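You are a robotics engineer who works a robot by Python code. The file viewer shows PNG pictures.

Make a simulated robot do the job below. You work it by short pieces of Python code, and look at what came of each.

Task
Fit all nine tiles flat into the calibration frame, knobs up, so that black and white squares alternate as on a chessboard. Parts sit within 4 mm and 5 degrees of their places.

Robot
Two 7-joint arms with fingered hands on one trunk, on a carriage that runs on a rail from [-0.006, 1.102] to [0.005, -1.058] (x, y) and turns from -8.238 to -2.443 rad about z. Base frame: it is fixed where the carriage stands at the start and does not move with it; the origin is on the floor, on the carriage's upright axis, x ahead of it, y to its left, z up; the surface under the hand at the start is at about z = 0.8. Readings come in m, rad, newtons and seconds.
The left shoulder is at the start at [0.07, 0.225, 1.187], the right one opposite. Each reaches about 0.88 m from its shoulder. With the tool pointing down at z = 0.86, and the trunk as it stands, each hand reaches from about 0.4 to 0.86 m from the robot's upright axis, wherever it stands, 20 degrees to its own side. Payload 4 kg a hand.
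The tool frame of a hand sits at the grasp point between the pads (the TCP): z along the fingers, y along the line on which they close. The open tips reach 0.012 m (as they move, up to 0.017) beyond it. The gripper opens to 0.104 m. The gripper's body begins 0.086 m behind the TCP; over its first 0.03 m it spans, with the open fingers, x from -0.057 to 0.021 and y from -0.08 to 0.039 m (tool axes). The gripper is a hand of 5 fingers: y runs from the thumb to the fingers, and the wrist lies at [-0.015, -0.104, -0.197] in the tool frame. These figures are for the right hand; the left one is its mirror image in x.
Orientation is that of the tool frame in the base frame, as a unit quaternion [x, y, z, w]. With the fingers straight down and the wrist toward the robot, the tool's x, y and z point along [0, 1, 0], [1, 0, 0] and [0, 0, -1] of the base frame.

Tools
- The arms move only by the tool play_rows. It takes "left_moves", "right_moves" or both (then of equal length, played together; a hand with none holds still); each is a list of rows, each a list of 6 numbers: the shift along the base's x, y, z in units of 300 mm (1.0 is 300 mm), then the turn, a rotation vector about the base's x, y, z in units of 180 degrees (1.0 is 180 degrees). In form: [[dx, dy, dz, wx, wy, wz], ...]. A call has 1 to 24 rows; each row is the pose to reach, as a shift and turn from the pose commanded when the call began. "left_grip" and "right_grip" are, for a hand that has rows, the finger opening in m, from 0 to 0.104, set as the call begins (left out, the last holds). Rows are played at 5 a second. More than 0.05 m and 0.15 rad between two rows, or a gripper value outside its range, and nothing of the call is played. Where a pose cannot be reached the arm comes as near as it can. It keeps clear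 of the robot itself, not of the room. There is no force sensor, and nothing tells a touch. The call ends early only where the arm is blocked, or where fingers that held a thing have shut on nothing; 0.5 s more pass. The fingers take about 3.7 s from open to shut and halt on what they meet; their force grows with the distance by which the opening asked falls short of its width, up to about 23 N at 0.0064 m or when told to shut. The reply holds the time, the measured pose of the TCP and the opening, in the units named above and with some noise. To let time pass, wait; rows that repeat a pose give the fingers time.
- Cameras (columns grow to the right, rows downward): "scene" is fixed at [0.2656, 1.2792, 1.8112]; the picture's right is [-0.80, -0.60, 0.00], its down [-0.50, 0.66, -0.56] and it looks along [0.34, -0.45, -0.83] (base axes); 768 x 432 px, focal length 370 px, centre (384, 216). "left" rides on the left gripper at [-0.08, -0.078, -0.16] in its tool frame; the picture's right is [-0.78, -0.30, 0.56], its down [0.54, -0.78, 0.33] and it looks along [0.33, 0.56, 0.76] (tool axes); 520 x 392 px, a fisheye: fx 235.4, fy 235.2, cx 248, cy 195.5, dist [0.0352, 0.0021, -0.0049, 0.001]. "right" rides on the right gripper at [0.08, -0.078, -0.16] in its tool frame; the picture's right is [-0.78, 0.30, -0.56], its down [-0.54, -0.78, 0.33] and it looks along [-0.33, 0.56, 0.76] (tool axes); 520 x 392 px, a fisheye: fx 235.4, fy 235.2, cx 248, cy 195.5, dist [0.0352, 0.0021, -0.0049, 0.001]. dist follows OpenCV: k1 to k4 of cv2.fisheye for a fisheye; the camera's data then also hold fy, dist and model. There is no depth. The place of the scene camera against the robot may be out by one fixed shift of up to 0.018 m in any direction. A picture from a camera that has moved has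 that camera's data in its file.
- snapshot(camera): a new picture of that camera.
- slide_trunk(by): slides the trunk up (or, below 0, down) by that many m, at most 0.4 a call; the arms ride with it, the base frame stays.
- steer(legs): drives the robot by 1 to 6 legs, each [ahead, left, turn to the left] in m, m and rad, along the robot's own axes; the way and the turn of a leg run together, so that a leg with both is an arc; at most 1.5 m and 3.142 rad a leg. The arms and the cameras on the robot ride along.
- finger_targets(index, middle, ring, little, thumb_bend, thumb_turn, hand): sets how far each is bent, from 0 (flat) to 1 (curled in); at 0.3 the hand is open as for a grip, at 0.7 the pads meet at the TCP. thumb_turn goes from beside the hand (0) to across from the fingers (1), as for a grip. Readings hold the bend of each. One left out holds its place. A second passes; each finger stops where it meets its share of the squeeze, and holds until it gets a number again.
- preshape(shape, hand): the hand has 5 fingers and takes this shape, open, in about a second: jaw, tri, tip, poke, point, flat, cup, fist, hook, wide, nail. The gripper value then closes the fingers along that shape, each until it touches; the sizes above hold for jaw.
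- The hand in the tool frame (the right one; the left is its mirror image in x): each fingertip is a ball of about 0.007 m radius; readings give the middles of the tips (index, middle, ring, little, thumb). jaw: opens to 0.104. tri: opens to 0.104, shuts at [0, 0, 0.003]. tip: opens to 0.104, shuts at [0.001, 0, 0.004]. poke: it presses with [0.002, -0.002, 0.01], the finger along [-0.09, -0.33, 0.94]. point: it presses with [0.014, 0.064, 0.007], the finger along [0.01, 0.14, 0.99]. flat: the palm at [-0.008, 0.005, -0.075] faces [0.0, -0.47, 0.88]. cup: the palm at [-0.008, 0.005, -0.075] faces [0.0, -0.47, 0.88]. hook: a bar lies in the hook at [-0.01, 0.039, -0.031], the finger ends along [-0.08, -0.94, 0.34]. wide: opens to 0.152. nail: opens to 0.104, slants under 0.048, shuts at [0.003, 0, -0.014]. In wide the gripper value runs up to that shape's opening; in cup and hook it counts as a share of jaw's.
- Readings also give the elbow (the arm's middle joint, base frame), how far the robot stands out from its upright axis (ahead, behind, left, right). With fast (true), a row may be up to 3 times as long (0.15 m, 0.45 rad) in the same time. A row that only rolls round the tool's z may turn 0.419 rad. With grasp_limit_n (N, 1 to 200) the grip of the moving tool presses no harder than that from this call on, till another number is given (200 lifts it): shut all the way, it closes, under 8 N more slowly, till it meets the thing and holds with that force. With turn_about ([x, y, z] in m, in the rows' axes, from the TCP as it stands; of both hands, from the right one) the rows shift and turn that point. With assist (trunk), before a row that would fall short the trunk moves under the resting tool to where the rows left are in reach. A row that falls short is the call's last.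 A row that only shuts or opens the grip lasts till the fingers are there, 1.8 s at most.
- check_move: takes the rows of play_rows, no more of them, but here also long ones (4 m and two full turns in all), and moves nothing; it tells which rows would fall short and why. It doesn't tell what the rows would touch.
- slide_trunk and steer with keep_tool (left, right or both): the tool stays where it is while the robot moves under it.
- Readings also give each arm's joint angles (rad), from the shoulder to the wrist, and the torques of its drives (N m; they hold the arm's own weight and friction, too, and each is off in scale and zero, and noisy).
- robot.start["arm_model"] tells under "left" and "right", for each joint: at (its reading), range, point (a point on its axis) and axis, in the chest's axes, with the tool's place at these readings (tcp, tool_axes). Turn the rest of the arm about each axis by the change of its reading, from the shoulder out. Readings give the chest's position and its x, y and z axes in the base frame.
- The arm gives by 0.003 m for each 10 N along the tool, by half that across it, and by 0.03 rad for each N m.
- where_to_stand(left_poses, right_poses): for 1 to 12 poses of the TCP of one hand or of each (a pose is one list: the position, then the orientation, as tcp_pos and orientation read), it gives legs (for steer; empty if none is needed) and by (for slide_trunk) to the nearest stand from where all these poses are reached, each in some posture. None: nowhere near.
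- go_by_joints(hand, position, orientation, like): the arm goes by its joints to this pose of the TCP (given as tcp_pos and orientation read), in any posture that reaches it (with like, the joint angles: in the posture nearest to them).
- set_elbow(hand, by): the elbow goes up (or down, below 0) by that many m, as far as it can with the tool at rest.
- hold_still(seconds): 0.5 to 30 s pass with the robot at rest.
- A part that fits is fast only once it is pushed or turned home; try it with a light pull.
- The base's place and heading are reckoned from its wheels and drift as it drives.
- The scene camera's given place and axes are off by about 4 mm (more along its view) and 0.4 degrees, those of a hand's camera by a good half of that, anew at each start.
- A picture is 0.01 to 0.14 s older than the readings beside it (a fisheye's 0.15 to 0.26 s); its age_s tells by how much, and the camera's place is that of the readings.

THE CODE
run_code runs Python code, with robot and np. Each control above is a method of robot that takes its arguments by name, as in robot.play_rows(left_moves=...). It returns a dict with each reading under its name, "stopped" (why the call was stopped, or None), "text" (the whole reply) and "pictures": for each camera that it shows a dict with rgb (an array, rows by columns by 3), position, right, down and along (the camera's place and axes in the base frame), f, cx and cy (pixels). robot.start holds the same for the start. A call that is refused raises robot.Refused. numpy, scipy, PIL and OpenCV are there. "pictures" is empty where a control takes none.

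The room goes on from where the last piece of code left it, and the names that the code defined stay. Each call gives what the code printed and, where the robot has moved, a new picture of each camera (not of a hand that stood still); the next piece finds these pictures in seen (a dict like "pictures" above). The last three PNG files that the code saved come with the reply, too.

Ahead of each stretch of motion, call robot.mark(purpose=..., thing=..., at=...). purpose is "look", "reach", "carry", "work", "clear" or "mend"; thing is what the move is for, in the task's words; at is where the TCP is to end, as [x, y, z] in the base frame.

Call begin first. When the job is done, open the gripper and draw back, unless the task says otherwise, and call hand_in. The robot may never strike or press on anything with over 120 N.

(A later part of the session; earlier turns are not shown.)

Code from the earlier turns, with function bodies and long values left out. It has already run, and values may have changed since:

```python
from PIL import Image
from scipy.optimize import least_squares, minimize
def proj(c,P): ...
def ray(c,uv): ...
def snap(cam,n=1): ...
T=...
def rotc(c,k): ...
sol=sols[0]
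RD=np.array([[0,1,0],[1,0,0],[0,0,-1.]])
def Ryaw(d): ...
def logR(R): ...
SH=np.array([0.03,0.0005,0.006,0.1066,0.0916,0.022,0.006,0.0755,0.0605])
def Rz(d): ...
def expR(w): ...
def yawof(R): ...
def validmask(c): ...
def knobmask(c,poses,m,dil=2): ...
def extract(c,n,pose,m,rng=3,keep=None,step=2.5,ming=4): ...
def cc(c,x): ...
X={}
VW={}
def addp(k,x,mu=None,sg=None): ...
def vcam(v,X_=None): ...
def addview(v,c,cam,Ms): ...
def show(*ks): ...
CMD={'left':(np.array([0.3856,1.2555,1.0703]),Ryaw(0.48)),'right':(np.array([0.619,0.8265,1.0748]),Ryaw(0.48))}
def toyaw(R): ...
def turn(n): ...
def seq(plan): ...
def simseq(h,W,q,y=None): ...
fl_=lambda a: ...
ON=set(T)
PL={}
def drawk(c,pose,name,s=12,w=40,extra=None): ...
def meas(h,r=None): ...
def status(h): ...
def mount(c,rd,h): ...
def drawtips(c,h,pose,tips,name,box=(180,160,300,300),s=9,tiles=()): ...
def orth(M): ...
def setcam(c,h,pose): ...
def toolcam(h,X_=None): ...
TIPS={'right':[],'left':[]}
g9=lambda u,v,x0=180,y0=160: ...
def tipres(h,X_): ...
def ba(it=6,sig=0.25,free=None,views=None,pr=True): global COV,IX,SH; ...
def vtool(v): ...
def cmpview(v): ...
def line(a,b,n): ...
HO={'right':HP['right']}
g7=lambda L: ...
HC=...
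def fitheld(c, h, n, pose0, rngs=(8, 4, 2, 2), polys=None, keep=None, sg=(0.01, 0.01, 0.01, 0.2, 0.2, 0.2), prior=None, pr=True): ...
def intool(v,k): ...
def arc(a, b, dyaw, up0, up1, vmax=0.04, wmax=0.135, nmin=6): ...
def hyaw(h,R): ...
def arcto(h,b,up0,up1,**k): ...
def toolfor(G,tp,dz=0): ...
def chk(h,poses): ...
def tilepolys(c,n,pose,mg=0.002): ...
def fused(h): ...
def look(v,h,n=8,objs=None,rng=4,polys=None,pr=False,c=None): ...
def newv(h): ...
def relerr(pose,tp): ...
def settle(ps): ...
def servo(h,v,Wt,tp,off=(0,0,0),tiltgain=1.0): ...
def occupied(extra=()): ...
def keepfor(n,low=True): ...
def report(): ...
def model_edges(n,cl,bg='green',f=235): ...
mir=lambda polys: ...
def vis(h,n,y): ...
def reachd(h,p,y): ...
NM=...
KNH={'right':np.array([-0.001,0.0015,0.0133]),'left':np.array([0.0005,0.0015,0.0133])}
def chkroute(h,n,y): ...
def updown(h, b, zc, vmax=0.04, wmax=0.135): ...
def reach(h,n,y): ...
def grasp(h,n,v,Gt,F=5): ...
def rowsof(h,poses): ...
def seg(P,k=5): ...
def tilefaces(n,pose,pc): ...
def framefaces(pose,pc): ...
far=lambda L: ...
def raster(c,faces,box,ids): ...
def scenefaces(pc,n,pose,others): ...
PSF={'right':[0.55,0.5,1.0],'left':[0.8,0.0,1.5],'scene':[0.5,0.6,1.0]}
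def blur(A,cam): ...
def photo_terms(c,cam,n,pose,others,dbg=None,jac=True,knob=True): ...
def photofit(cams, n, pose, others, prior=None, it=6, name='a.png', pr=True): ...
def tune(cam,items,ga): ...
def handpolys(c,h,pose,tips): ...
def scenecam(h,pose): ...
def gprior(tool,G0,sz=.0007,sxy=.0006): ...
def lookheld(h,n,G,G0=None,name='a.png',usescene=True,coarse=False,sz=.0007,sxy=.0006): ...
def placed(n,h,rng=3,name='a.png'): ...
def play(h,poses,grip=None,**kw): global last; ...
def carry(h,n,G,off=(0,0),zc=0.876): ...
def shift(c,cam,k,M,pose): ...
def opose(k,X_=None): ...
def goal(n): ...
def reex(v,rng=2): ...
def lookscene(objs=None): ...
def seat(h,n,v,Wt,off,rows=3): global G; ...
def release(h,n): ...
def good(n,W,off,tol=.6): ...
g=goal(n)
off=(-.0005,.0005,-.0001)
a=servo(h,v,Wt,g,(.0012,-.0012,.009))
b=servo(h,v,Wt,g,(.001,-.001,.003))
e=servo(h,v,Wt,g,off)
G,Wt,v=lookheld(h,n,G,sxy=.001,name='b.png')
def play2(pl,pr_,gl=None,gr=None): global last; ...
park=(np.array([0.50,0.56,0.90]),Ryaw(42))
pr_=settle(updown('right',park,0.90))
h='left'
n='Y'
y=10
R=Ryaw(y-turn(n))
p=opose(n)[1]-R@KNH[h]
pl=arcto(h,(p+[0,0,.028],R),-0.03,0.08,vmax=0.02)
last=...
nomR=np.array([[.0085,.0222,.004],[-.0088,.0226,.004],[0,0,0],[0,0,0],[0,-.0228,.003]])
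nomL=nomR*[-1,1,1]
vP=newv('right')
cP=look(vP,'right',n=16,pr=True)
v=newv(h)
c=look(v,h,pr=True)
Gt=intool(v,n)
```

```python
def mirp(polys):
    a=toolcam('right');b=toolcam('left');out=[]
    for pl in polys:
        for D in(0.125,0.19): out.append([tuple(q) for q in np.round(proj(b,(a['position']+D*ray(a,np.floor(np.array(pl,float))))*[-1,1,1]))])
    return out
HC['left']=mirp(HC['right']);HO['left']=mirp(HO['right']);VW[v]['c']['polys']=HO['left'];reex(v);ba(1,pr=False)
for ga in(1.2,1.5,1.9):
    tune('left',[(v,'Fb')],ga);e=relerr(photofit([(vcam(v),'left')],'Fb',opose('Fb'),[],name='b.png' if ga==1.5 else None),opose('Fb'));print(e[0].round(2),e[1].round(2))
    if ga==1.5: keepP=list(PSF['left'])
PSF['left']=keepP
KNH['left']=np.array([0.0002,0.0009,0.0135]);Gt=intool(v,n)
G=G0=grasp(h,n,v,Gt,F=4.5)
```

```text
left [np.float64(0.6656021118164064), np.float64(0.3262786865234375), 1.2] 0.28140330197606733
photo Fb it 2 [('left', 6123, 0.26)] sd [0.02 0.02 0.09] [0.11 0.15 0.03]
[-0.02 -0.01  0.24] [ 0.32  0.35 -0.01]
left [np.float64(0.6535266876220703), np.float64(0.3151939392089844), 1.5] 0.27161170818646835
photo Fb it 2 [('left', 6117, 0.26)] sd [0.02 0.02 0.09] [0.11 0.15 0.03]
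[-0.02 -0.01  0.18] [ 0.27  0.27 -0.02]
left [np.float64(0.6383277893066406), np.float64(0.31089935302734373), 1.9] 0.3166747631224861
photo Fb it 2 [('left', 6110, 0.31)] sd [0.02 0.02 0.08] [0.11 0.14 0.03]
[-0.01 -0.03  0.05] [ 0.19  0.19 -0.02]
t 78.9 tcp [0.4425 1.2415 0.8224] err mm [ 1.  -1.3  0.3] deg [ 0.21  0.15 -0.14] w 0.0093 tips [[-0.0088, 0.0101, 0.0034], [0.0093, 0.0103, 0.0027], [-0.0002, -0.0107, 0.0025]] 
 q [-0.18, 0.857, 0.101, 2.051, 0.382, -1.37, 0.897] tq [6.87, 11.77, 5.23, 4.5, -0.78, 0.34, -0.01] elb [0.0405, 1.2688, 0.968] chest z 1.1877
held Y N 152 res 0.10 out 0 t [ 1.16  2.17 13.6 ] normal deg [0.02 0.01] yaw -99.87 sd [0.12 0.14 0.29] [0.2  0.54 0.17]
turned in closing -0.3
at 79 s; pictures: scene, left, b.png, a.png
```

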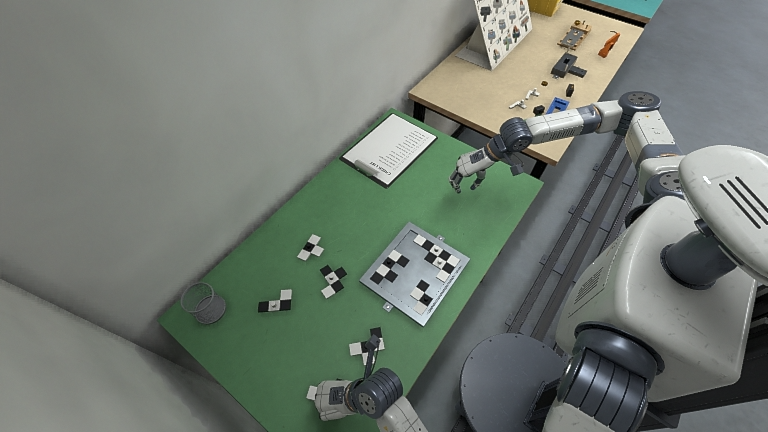

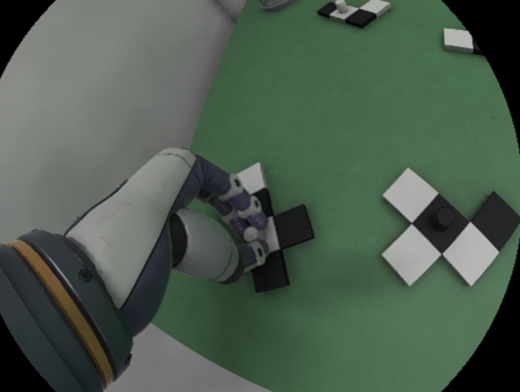

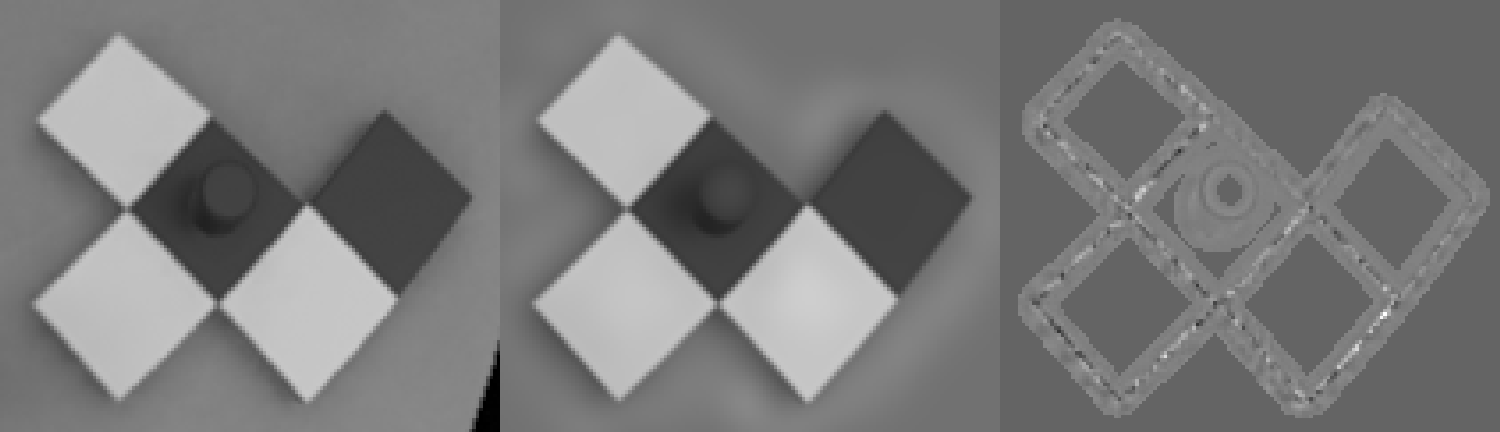

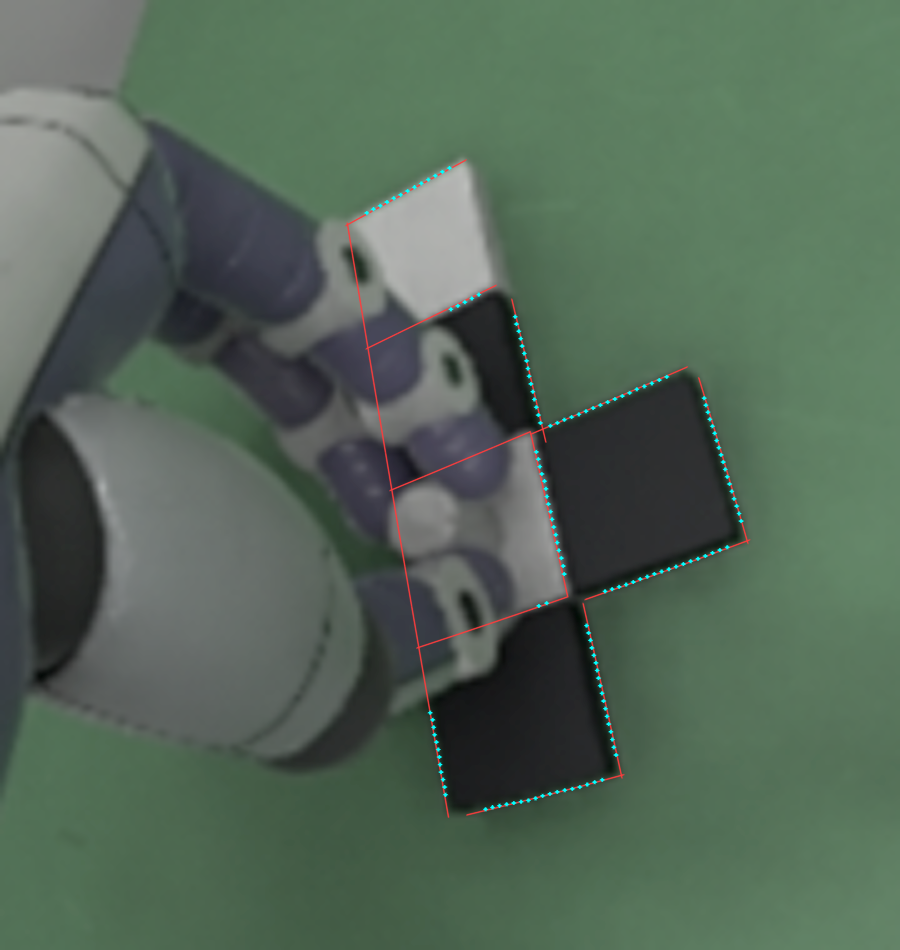

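```python
KNH['left']=np.array([0.0008,0.0017,0.0135])
def gaps(n,pose):
    # signed gaps (mm) at both ends of each outline edge that has a neighbour
    k,(u0,v0),cs=sol[n];own={q:m for m in PL if m!=n for q in sol[m][2]};R,t=pose;Rf,tf=opose('frame');P,s=SH[:2];out=[];tc=set(T[n]['c'])
    for (u,v) in T[n]['c']:
        for du,dv in((1,0),(0,1),(-1,0),(0,-1)):
            if (u+du,v+dv) in tc: continue
            (a,b),(fa,fb)=rotc([(u+du,v+dv),(du,dv)],k);q=(u0+a,v0+b);nf=np.array([fa,fb,0.])
            for e in(-1,1):
                pt=R@np.array([u*P+(du+e*dv)*(P/2-s),v*P+(dv+e*du)*(P/2-s),-SH[2]])+t;pf=Rf.T@(pt-tf)
                if q in own:
                    m=own[q];Rm,tm=opose(PL[m]);km,(um,vm),_=sol[m];pm=Rz(90*km)@Rm.T@(pt-tm)
                    out.append((m,(fa,fb),1e3*(np.array([(q[0]-um)*P,(q[1]-vm)*P,0])@nf-(P/2-s)-pm@nf)))
                elif q==(0,5): out.append(('fix',(fa,fb),1e3*((SH[7] if fa else SH[8])-pf@nf)))
                elif not(0<=q[0]<7 and 0<=q[1]<6): out.append(('wall',(fa,fb),1e3*((SH[3] if fa else SH[4])-pf@nf)))
    return out
DN={(1,0):'-y',(-1,0):'+y',(0,1):'+x',(0,-1):'-x'}
def gapsum(n,pose):
    d={}
    for m,f,g in gaps(n,pose): d[m+DN[f]]=min(d.get(m+DN[f],9),round(float(g),2))
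    return d
def bestpose(n,reg=0.15):
    R,t=goal(n);ps=lambda x:(Rz(x[2])@R,t+[x[0]*1e-3,x[1]*1e-3,0])
    o=minimize(lambda x:np.log(np.exp(-4*np.array([g for _,_,g in gaps(n,ps(x))])).sum())/4+reg*0.1*(x@x),np.zeros(3));print('best',n,o.x.round(2),gapsum(n,ps(o.x)));return ps(o.x)
def auxcam(h,n,W,tool):
    c=setcam(snap('right',10),'right',fused('right'));c0=cc(c,X['heright']+X['v'+vP]);hp=handpolys(c0,h,tool,last[h+'_fingertips']);hp=[p_ for p_ in hp if abs(p_).max()<1500]
    c['polys']=HO['right']+hp+tilepolys(c0,n,W,0.004);addview('aux',c,'right',{});X['vaux']=X['v'+vP].copy();VW['aux']['objs']=list(ON)+['frame']+list(PL.values())
    for rg in(3,2): reex('aux',rg);ba(3,free=['vaux'],views=['aux'],pr=False)
    cv=vcam('aux');cv['polys']=HO['right']+hp;del VW['aux'],X['vaux'];return cv
def lookheld(h,n,G,G0=None,name='a.png',coarse=False,sz=.0007,sxy=.0006):
    global CAMS
    c=snap(h,10);v=newv(h)
    if coarse: G,ct,M=fitheld(c,h,n,G,rngs=(6,3),keep=keepfor(n,False),sg=(.001,.001,.001,.04,.04,.1))
    cv=look(v,h,c=c,polys=HC[h]+tilepolys(toolcam(h),n,G,0.004));p,R=tool=vtool(v);cv['polys']=HC[h];W=(R@G[0],p+R@G[1])
    CAMS=[(cv,h),(scenecam(h,tool),'scene'),(auxcam(h,n,W,tool),'right')]
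    W=photofit(CAMS,n,W,list(PL.values()),prior=gprior(tool,G0 or G,sz,sxy),it=14,name=name);G=(R.T@W[0],R.T@(W[1]-p));e=relerr(W,goal(n))
    if name: im=Image.open(name);im.resize((im.width*2//3,im.height*2//3)).save(name)
    print(' in tool',(G[1]*1e3).round(2),np.degrees(G[0][:2,2]).round(2),round(yawof(RD@G[0]),2))
    print(v,'tile-goal mm',e[0].round(2),'deg',e[1].round(2),'| seen-cmd',((p-CMD[h][0])*1e3).round(1),np.degrees(logR(R@CMD[h][1].T)).round(2));print(' gaps',gapsum(n,W))
    return G,W,v
B=bestpose(n)
G,Wt,v=carry(h,n,G,(B[1]-goal(n)[1])[:2]);report()
```

```text
best Y [-0.29  0.06 -0.32] {'wall+y': 0.42, 'S-x': 1.22, 'U-y': 0.74, 'fix+x': 0.97, 'S-y': 0.32}
16 rows: every row is in reach
t 82.3 tcp [0.4684 0.9336 0.8427] err mm [0.4 0.2 1.8] deg [-0.18 -0.01  0.08] w 0.0082 tips [[-0.0088, 0.0101, 0.0034], [0.0093, 0.0103, 0.0027], [-0.0007, -0.0101, 0.003]] 
 q [0.332, 0.461, -0.665, 2.169, 0.077, -1.709, 0.918] tq [10.68, 2.36, 3.53, 5.18, -0.94, 0.57, 0.02] elb [0.1795, 1.1549, 0.8981] chest z 1.1885
held Y N 138 res 0.19 out 25 t [ 1.05  1.94 13.87] normal deg [-0.8   0.89] yaw -96.70 sd [0.16 0.3  0.43] [0.23 0.65 0.18]
photo Y it 3 [('left', 3256, 0.44), ('scene', 258, 1.66), ('right', 1564, 0.82)] sd [0.05 0.05 0.1 ] [0.17 0.08 0.06]
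 in tool [ 1.31  2.52 14.65] [-0.97  0.79] -97.02
L30 tile-goal mm [ 0.02 -0.39 12.12] deg [0.6  0.91 2.85] | seen-cmd [ 0.  -0.5  0.3] [-0.26 -0.02  0.01]
 gaps {'wall+y': -2.61, 'S-x': 0.88, 'U-y': 3.08, 'fix+x': 0.22, 'S-y': -2.27}
  placed I [0.21 0.14] -0.46
  placed T5 [0.1 0.2] 0.76
  placed U [ 0.68 -0.05] 0.17
  placed S [-0.8   0.72] -0.14
at 82 s; pictures: scene, left, b.png
```

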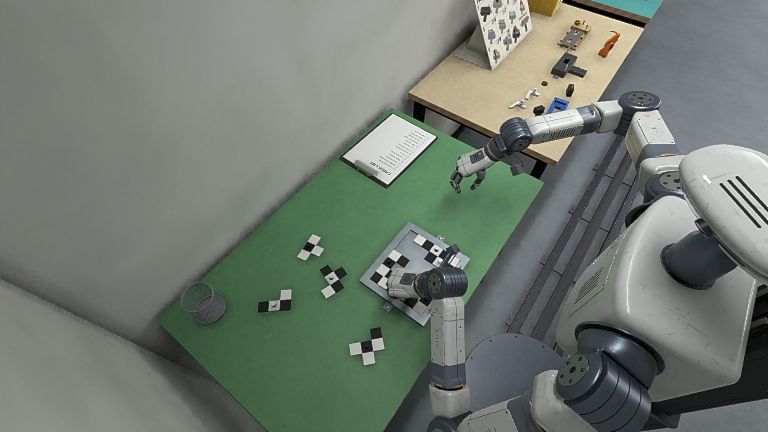

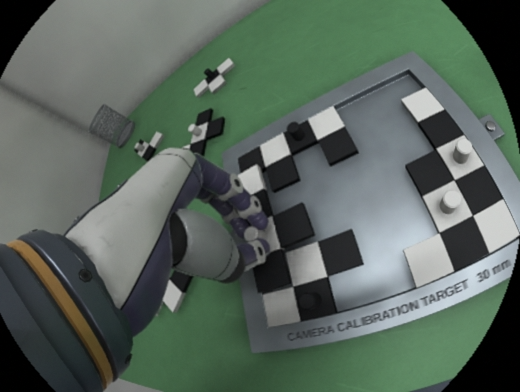

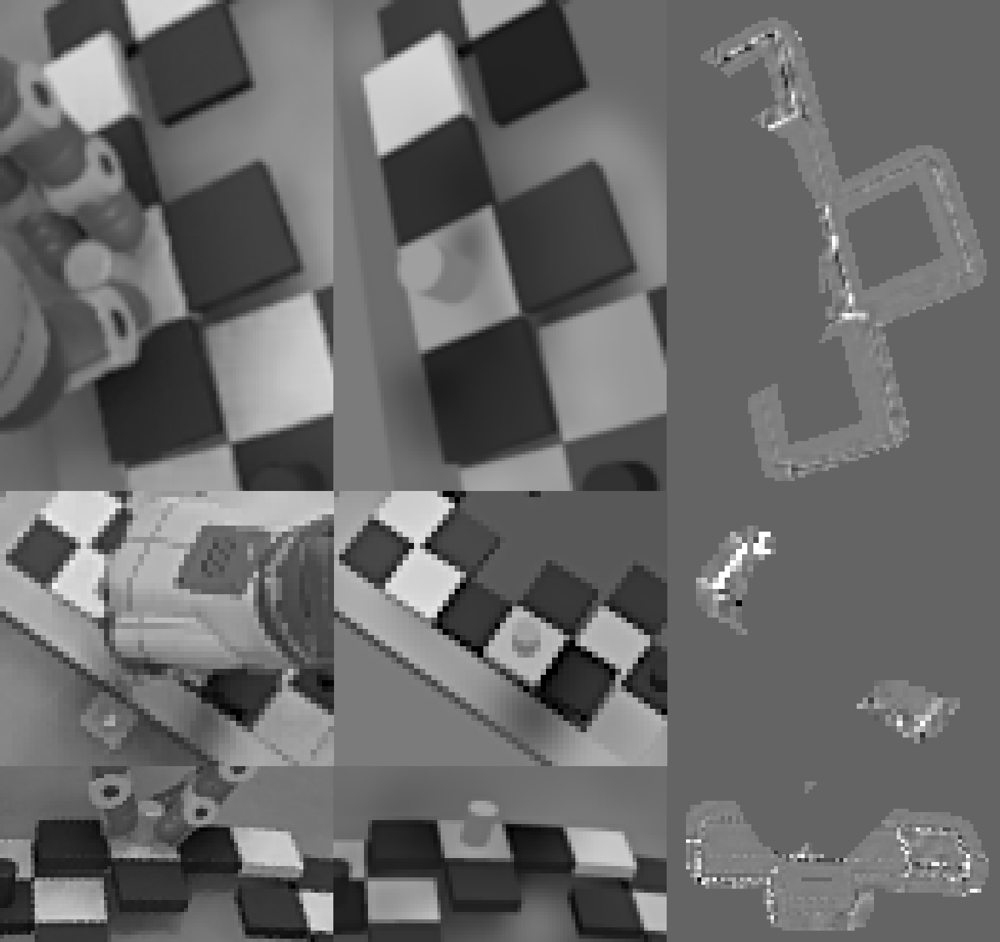

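```python
B=bestpose(n)
a=servo(h,v,Wt,B,(0,0,.0088));play(h,settle(line(CMD[h],a,2)));status(h)
G,Wt,v=lookheld(h,n,G)
```

```text
best Y [-0.31  0.03 -0.27] {'wall+y': 0.52, 'S-x': 1.25, 'U-y': 0.72, 'fix+x': 1.0, 'S-y': 0.42}
t 83.6 tcp [0.4675 0.9339 0.8378] err mm [ 0.2 -0.3  0.3] deg [0.01 0.22 0.02] w 0.0065 tips [[-0.0088, 0.0101, 0.0034], [0.0086, 0.0118, 0.0041], [-0.0001, -0.0093, 0.0028]] 
 q [0.316, 0.489, -0.658, 2.176, 0.105, -1.651, 0.888] tq [10.84, 3.33, 3.53, 5.54, -0.87, 0.47, 0.0] elb [0.1726, 1.1613, 0.9055] chest z 1.1885
photo Y it 2 [('left', 3258, 0.51), ('scene', 243, 1.74), ('right', 1568, 0.9)] sd [0.06 0.05 0.1 ] [0.17 0.08 0.06]
 in tool [ 1.3   2.53 14.94] [-0.72  0.47] -97.33
L31 tile-goal mm [-0.13  0.34  8.87] deg [ 0.01 -0.14 -0.47] | seen-cmd [ 0.3 -0.3  0.6] [-0.03  0.21  0.09]
 gaps {'wall+y': 0.07, 'S-x': 1.3, 'U-y': 0.74, 'fix+x': 0.74, 'S-y': 0.83}
at 84 s; pictures: scene, left, a.png
```

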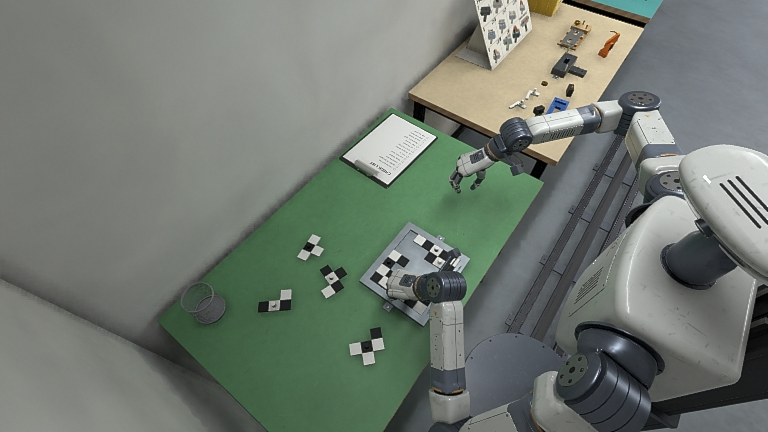

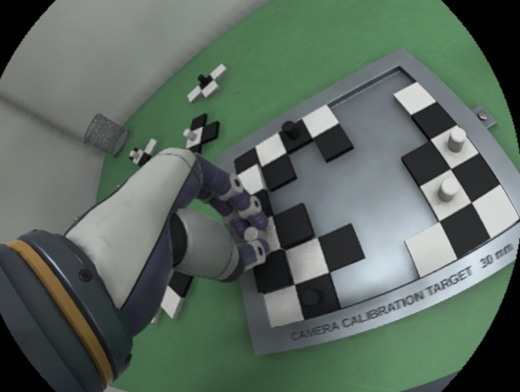

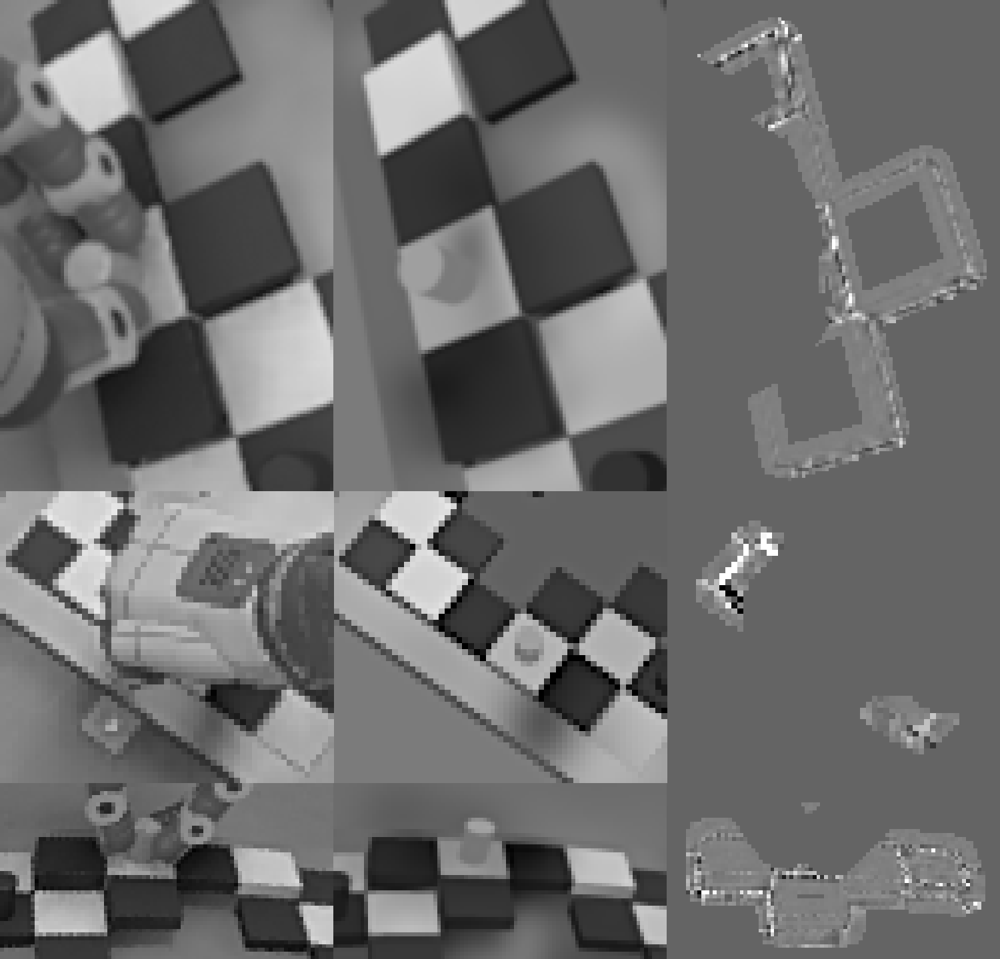

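```python
B=bestpose(n)
a=servo(h,v,Wt,B,(0,0,.0075));b=servo(h,v,Wt,B,(0,0,.004));play(h,settle([a,b]));status(h)
G,Wt,v=lookheld(h,n,G,sz=.0012)
```

```text
best Y [-0.32  0.02 -0.24] {'wall+y': 0.57, 'S-x': 1.27, 'U-y': 0.72, 'fix+x': 1.01, 'S-y': 0.46}
t 84.8 tcp [0.4675 0.9343 0.8323] err mm [ 0.3  0.5 -0.4] deg [ 0.02  0.08 -0.21] w 0.0069 tips [[-0.0088, 0.0101, 0.0034], [0.0086, 0.0118, 0.0041], [-0.0004, -0.0111, 0.0021]] 
 q [0.316, 0.499, -0.672, 2.168, 0.105, -1.634, 0.902] tq [10.5, 2.94, 3.84, 5.59, -0.88, 0.56, -0.01] elb [0.1708, 1.1644, 0.9048] chest z 1.1878
photo Y it 4 [('left', 3220, 0.51), ('scene', 226, 1.54), ('right', 1495, 0.84)] sd [0.06 0.05 0.1 ] [0.16 0.08 0.06]
 in tool [ 1.46  2.35 15.45] [-1.73  1.74] -97.47
L32 tile-goal mm [-0.23  0.57  2.45] deg [ 0.92  1.28 -0.6 ] | seen-cmd [ 0.5  0.2 -0.5] [ 0.04  0.1  -0.13]
 gaps {'wall+y': -0.34, 'S-x': 0.93, 'U-y': 0.91, 'fix+x': 0.98, 'S-y': 1.22}
at 85 s; pictures: scene, left, a.png
```

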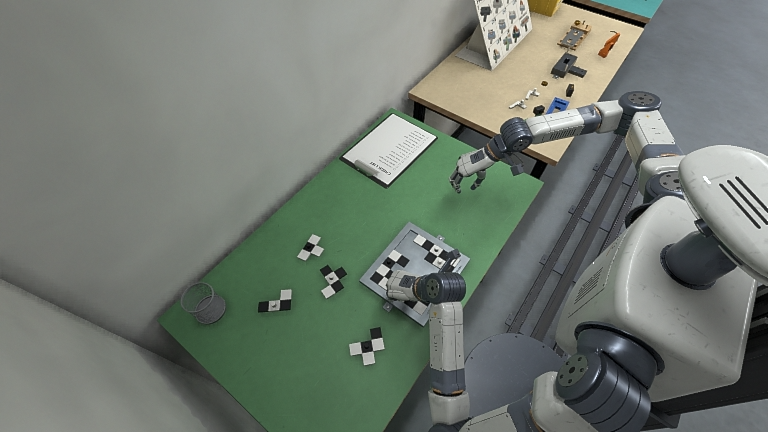

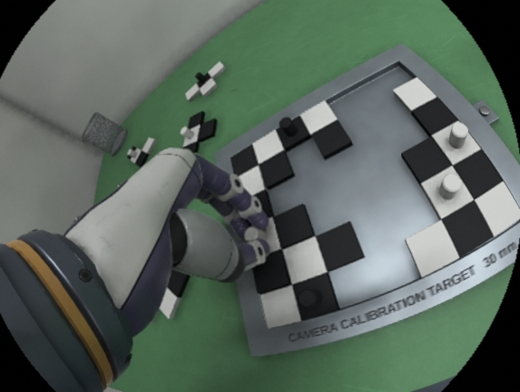

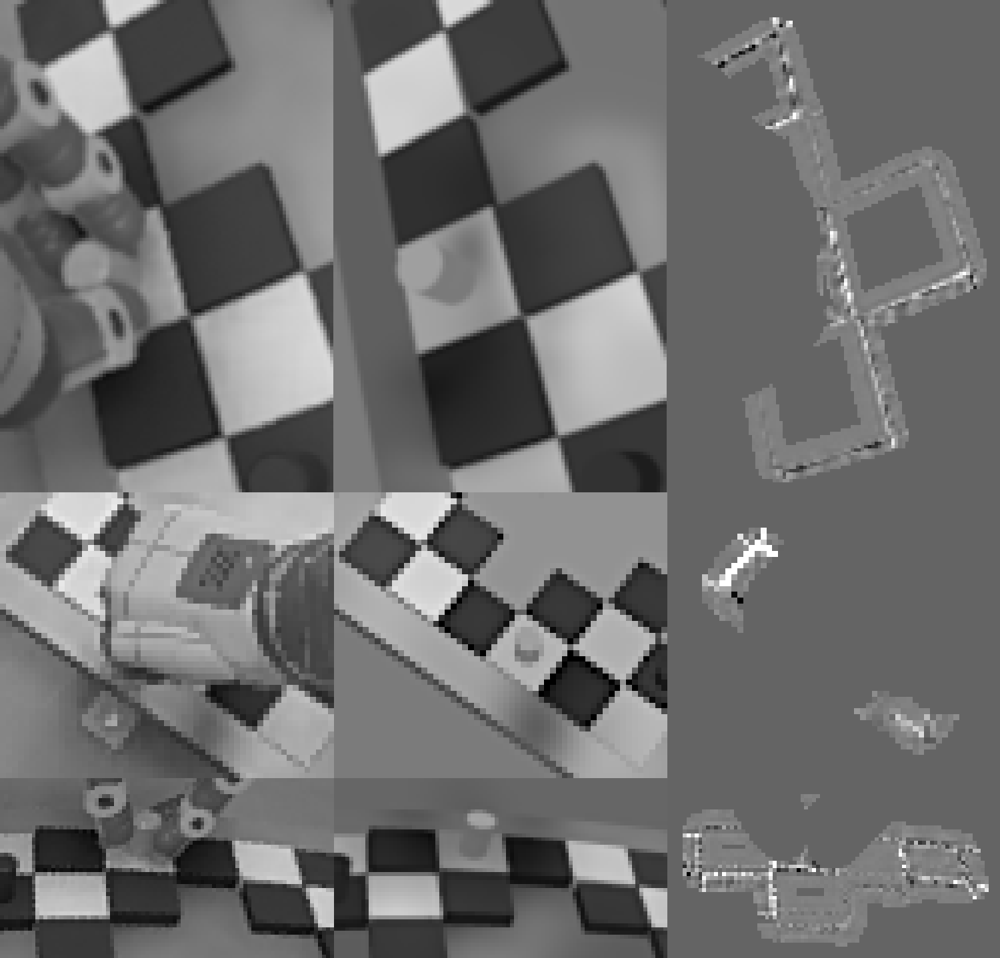

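```python
def placed(n,h,rng=3,name='a.png'):
    k=n+'@';g=goal(n);others=[x for x in PL.values() if x!=k];v=newv(h);c0=snap(h,10)
    cv=look(v,h,c=c0,polys=HO[h]+tilepolys(cc(setcam(c0,h,fused(h)),X['he'+h]),n,g,0.003));cv['polys']=HO[h]
    W=photofit([(cv,h),(auxcam(h,n,g,vtool(v)),'right')],n,(g[0],g[1]+[0,0,.0002]),others,it=12,name=name);e=relerr(W,goal(n));print('free fit',e[0].round(2),e[1].round(2))
    im=Image.open(name);im.resize((im.width*2//3,im.height*2//3)).save(name)
    addp(k,[*W[1][:2],np.radians(yawof(W[0]))],sg=[.001,.001,.02]);PL[n]=k
    VW[v]['objs'].append(k);VW[v]['c']['polys']=HO[h];reex(v);ba(2,pr=False);report();return v
e=servo(h,v,Wt,goal(n),(-.0002,.0004,0),tiltgain=0.7);play(h,line(CMD[h],e,2));v=release(h,n)
```

```text
t 87.0 tcp [0.4674 0.9335 0.8299] err mm [ 0.4 -0.3 -0.3] deg [ 0.07 -0.04 -0.4 ] w 0.0301 tips [[-0.0093, 0.0225, 0.0041], [0.0101, 0.0219, 0.004], [-0.0006, -0.022, 0.0027]] 
 q [0.3, 0.501, -0.674, 2.173, 0.084, -1.613, 0.92] tq [10.53, 3.23, 3.51, 5.54, -0.87, 0.45, 0.01] elb [0.169, 1.1633, 0.904] chest z 1.1878
photo Y it 3 [('left', 3655, 0.67), ('right', 1473, 1.17)] sd [0.05 0.05 0.1 ] [0.15 0.09 0.06]
free fit [-0.55 -0.41 -0.02] [ 0.69 -0.07 -0.35]
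  placed I [0.2  0.09] -0.43
  placed T5 [0.08 0.12] 0.77
  placed U [0.67 0.01] 0.23
  placed S [-0.79  0.61] -0.23
  placed Y [-0.73 -0.56] -0.07
at 87 s; pictures: scene, left, a.png
```

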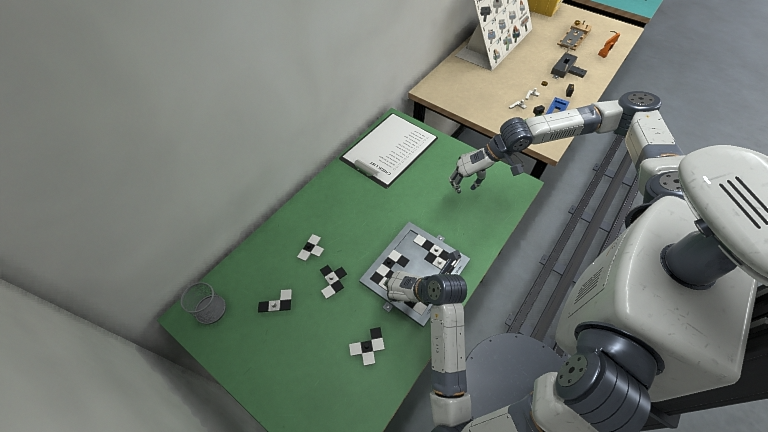

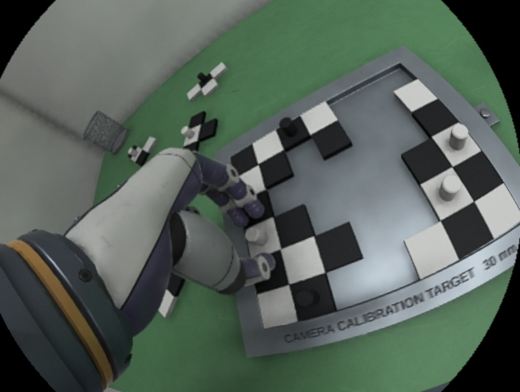

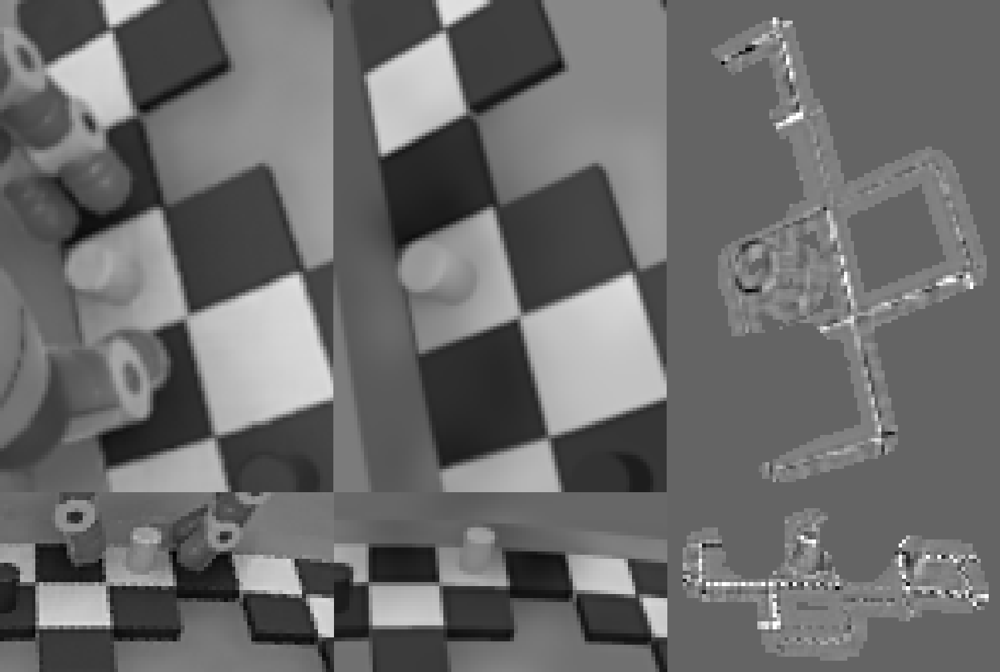

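```python
def reex(v,rng=2):
    V=VW[v];c=vcam(v);P={k:opose(k) for k in V.get('objs',V['M'])};m=knobmask(c,P,validmask(c),2 if V['cam']!='scene' else 1);out={}
    for k in P:
        n=k.split('@')[0];kp=keepfor(n) if (k=='frame' or '@' in k) else None
        if k=='frame':
            occ={(0,5)}.union(*[set(sol[q.split('@')[0]][2]) for q in P if '@' in q])
            M1=extract(c,n,P[k],m,rng,keep=lambda kind,nb,pol:kind!='out' and (nb is None or nb not in occ))
            cb=dict(c);cb.pop('spl',None);b=c['rgbf'][...,2]*.7+c['rgbf'][...,0]*.3;cb['rgbf']=np.dstack([b]*3)
            M2=extract(cb,n,P[k],m,rng,keep=lambda kind,nb,pol:kind=='out',ming=8);L=[M for M in(M1,M2) if M is not None]
            M={q:np.concatenate([a[q] for a in L]) for q in L[0]} if L else None
        else: M=extract(c,n,P[k],m,rng,keep=kp)
        if M is not None: out[k]=M
    V['M']=out
EP=[0]
def epoch(ns=None):
    EP[0]+=1
    for m in (ns or list(PL)):
        k=m+'@'+str(EP[0]);addp(k,X[PL[m]],sg=[.0003,.0003,.006]);PL[m]=k
epoch(['S','U']);VW[v]['objs']=list(ON)+['frame']+list(PL.values());reex(v);ba(2);report()
n='Fw'
if chkroute(h,n,-35):
    v,Gt=reach(h,n,-35);lookscene();vP=newv('right');cP=look(vP,'right',n=12,objs=['frame','Fb']+list(PL.values()));report()
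```

```text
{'L30': (644, 0.13), 'L31': (629, 0.13), 'L32': (631, 0.14), 'L33': (725, 0.13)}
  placed I [0.2  0.09] -0.43
  placed T5 [0.08 0.12] 0.77
  placed U [0.69 0.09] 0.27
  placed S [-0.75  0.49] -0.36
  placed Y [-0.77 -0.63] -0.04
11 rows: every row is in reach
t 89.9 tcp [0.6659 1.0137 0.8431] err mm [ 0.9 -0.9 -0.7] deg [ 0.18 -0.18 -0.13] w 0.0301 tips [[-0.0093, 0.0225, 0.0041], [0.0101, 0.0219, 0.004], [-0.0006, -0.022, 0.0027]] 
 q [0.86, 0.515, -0.616, 1.147, 1.189, -1.22, -0.698] tq [18.87, 4.84, 4.91, 5.24, 0.12, 0.63, 0.05] elb [0.3034, 1.1744, 1.0041] chest z 1.1878
L34 knob in tool [-0.26  1.81 35.2 ]
L34 seen-read mm [-0.1  1.7  0.3] mrad [-2.7  2.4  1.2] | fk-read [-0.1 -0.1  0.5] [-1.8  0.4  0.4]
  placed I [0.2  0.09] -0.44
  placed T5 [0.08 0.12] 0.78
  placed U [ 0.66 -0.01] 0.25
  placed S [-0.73  0.42] -0.37
  placed Y [-0.74 -0.72] -0.21
at 90 s; pictures: scene, left
```

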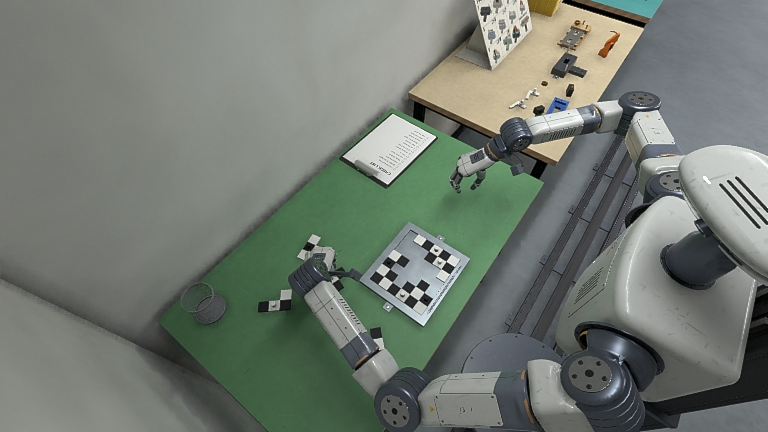

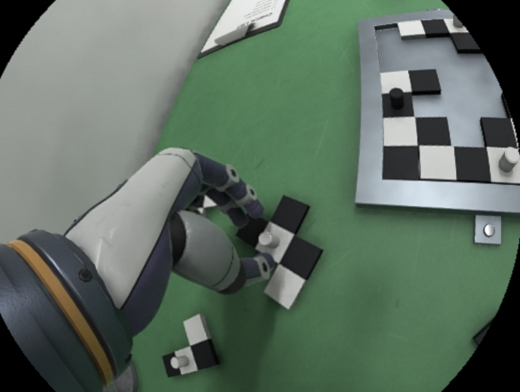

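```python
KNH['left']=np.array([0.0008,0.0018,0.013])
G=G0=grasp(h,n,v,Gt,F=5);B=bestpose(n)
G,Wt,v=carry(h,n,G,(B[1]-goal(n)[1])[:2]);report()
```

```text
t 92.3 tcp [0.6648 1.0152 0.8222] err mm [0.6 1.2 0.6] deg [ 0.18 -0.18  0.12] w 0.0087 tips [[-0.0092, 0.0101, 0.0027], [0.0088, 0.0109, 0.0043], [0.0002, -0.0111, 0.003]] 
 q [0.834, 0.503, -0.618, 1.117, 1.185, -1.183, -0.728] tq [19.43, 4.52, 4.65, 5.4, 0.21, 0.44, 0.04] elb [0.2996, 1.168, 0.9954] chest z 1.1878
held Fw N 160 res 0.08 out 0 t [ 1.44  2.34 13.09] normal deg [0.14 0.51] yaw -52.93 sd [0.11 0.12 0.25] [0.4  0.56 0.17]
turned in closing 1.7
best Fw [-0.25  0.16  0.28] {'S+y': 0.83, 'T5-y': 0.86, 'T5-x': 1.03, 'wall-x': 0.42, 'S+x': 0.24}
15 rows: every row is in reach
t 95.4 tcp [0.4387 0.8451 0.8411] err mm [ 1.1 -0.3  0.7] deg [-0.06 -0.03  0.22] w 0.0083 tips [[-0.0087, 0.0095, 0.004], [0.0088, 0.0109, 0.0043], [0.0, -0.0109, 0.0017]] 
 q [0.429, 0.524, -0.799, 2.161, 0.49, -1.384, 0.375] tq [12.06, 2.91, 4.5, 5.35, -0.45, 0.74, -0.03] elb [0.2015, 1.1697, 0.9156] chest z 1.1878
held Fw N 145 res 1.11 out 76 t [ 1.24  1.56 13.17] normal deg [-2.74  2.17] yaw -52.71 sd [0.47 0.44 0.79] [1.58 1.8  0.86]
photo Fw it 5 [('left', 3246, 0.59), ('scene', 74, 1.5), ('right', 1821, 1.39)] sd [0.05 0.05 0.08] [0.14 0.14 0.08]
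 in tool [ 2.33  1.99 13.84] [-3.58  1.29] -52.22
L37 tile-goal mm [ 0.13  0.87 12.29] deg [ 3.38 -1.52  0.84] | seen-cmd [ 0.2 -0.2  0.1] [-0.06  0.1   0.11]
 gaps {'S+y': -0.37, 'T5-y': 2.09, 'T5-x': 2.02, 'wall-x': 0.54, 'S+x': -0.14}
  placed I [0.2  0.09] -0.43
  placed T5 [0.09 0.11] 0.78
  placed U [ 0.67 -0.02] 0.25
  placed S [-0.71  0.41] -0.37
  placed Y [-0.76 -0.75] -0.18
at 95 s; pictures: scene, left, a.png, b.png
```

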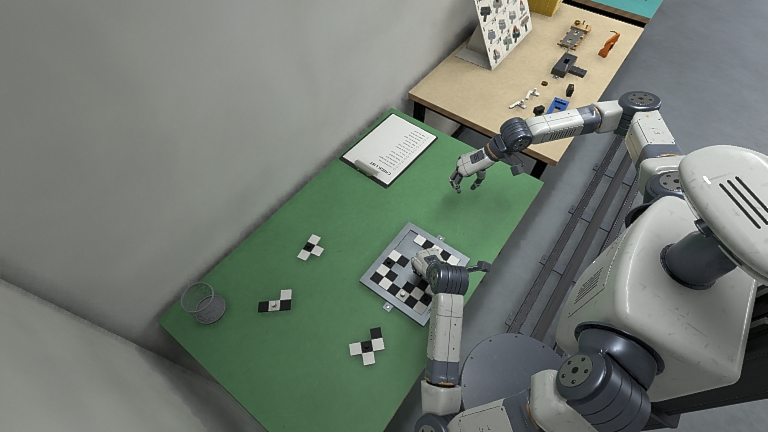

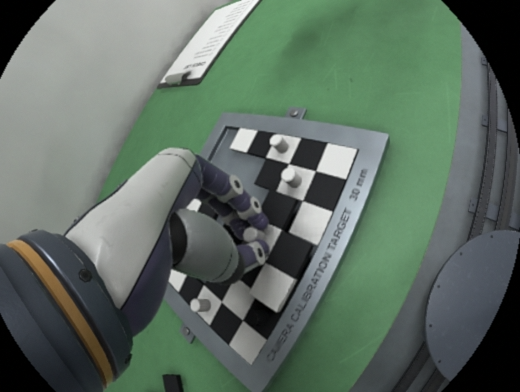

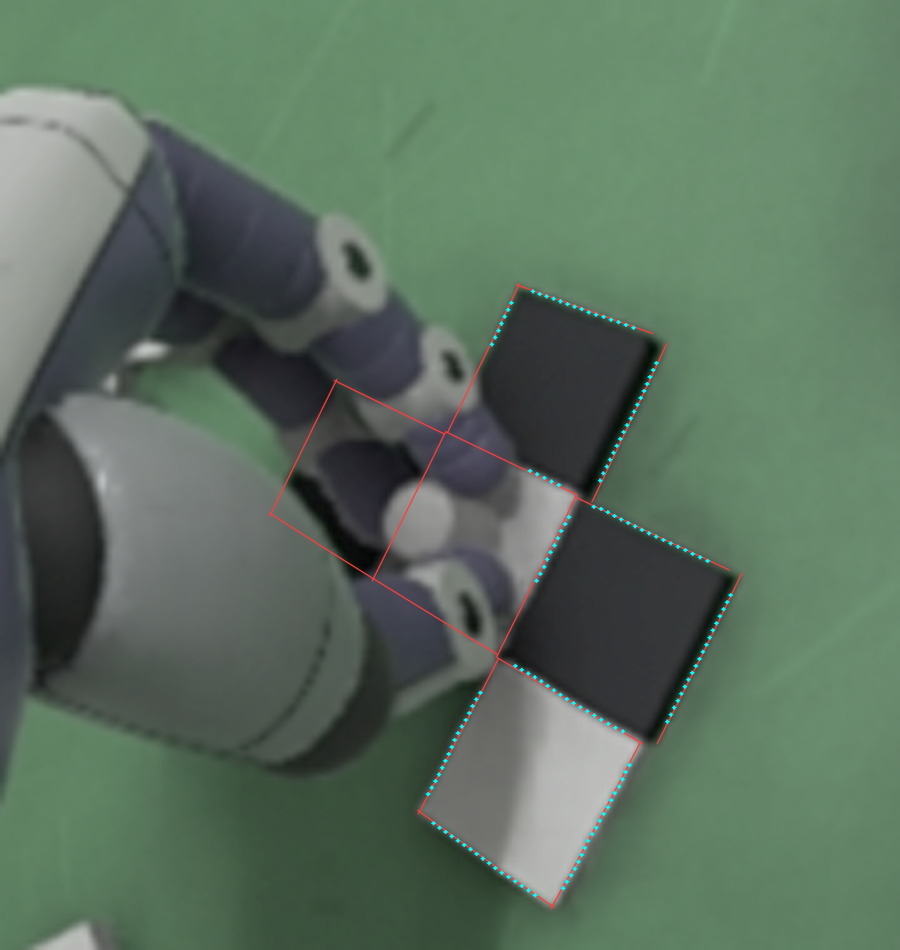

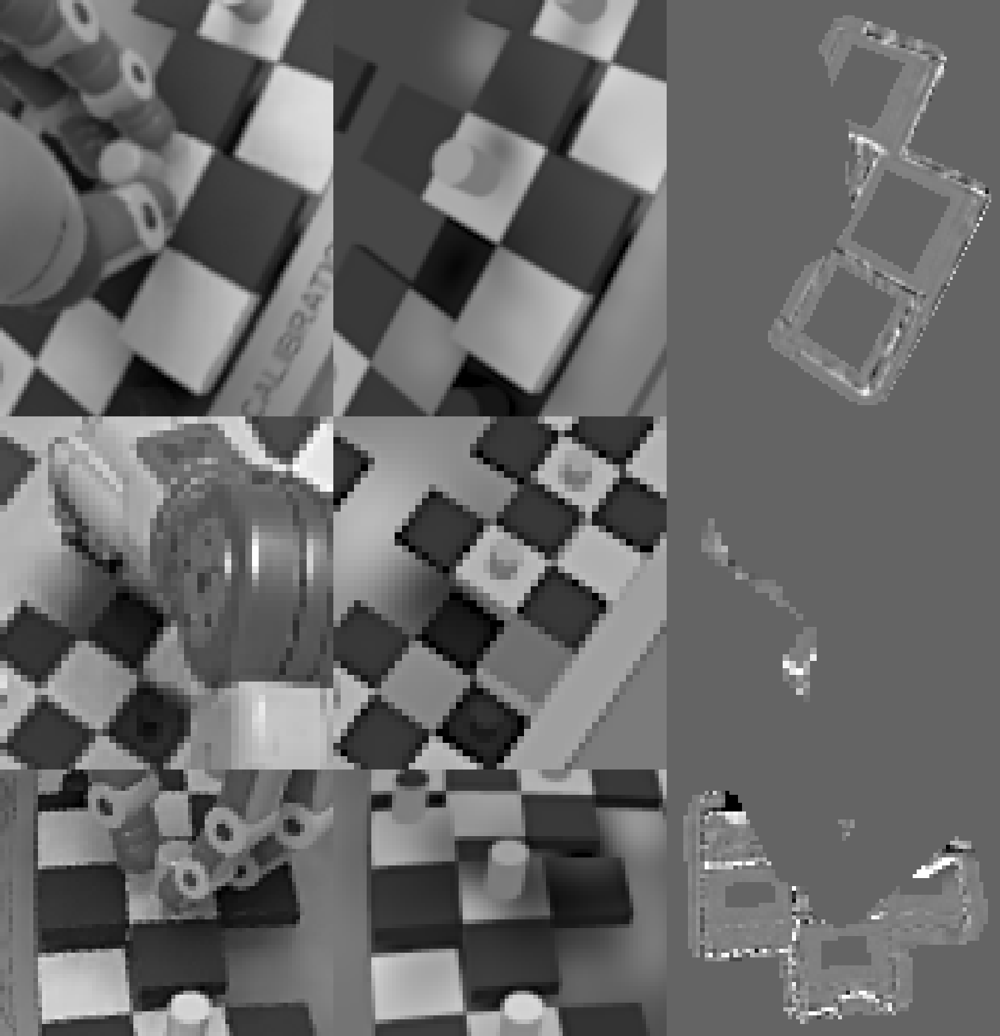

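```python
def target(n,Wt,x,y,z,yaw,tilt=None):
    R,t=goal(n);w=logR(Wt[0]@R.T) if tilt is None else np.radians([*tilt,0]);w[2]=np.radians(yaw);W=(expR(w)@R,t+np.array([x,y,z])*1e-3);print('aim gaps',gapsum(n,W));return W
A=target(n,Wt,0.1,-0.25,7.7,0.1)
a=servo(h,v,Wt,A,(0,0,.0028));b=servo(h,v,Wt,A);play(h,settle([a,b]));status(h)
G,Wt,v=lookheld(h,n,G,sz=.001)
```

```text
aim gaps {'S+y': 0.93, 'T5-y': 0.85, 'T5-x': 1.45, 'wall-x': 1.08, 'S+x': -0.3}
t 96.3 tcp [0.4371 0.8434 0.8355] err mm [-0.5 -0.9 -0.3] deg [ 0.08 -0.1   0.2 ] w 0.0076 tips [[-0.0083, 0.0095, 0.0039], [0.0088, 0.0109, 0.0043], [0.0, -0.0109, 0.0017]] 
 q [0.424, 0.527, -0.805, 2.152, 0.492, -1.365, 0.363] tq [11.06, 2.01, 4.11, 5.33, -0.61, 0.82, -0.02] elb [0.1976, 1.1731, 0.92] chest z 1.1878
photo Fw it 2 [('left', 3239, 0.56), ('scene', 77, 1.5), ('right', 1779, 1.13)] sd [0.05 0.05 0.09] [0.16 0.15 0.09]
 in tool [ 2.45  1.87 13.89] [-3.86  1.69] -52.23
L38 tile-goal mm [-0.13  0.42  7.84] deg [ 3.87 -1.53  0.11] | seen-cmd [-0.1  0.3  0.2] [-0.04 -0.07  0.13]
 gaps {'S+y': 0.23, 'T5-y': 1.61, 'T5-x': 1.25, 'wall-x': 0.84, 'S+x': -0.04}
at 96 s; pictures: scene, left, a.png
```

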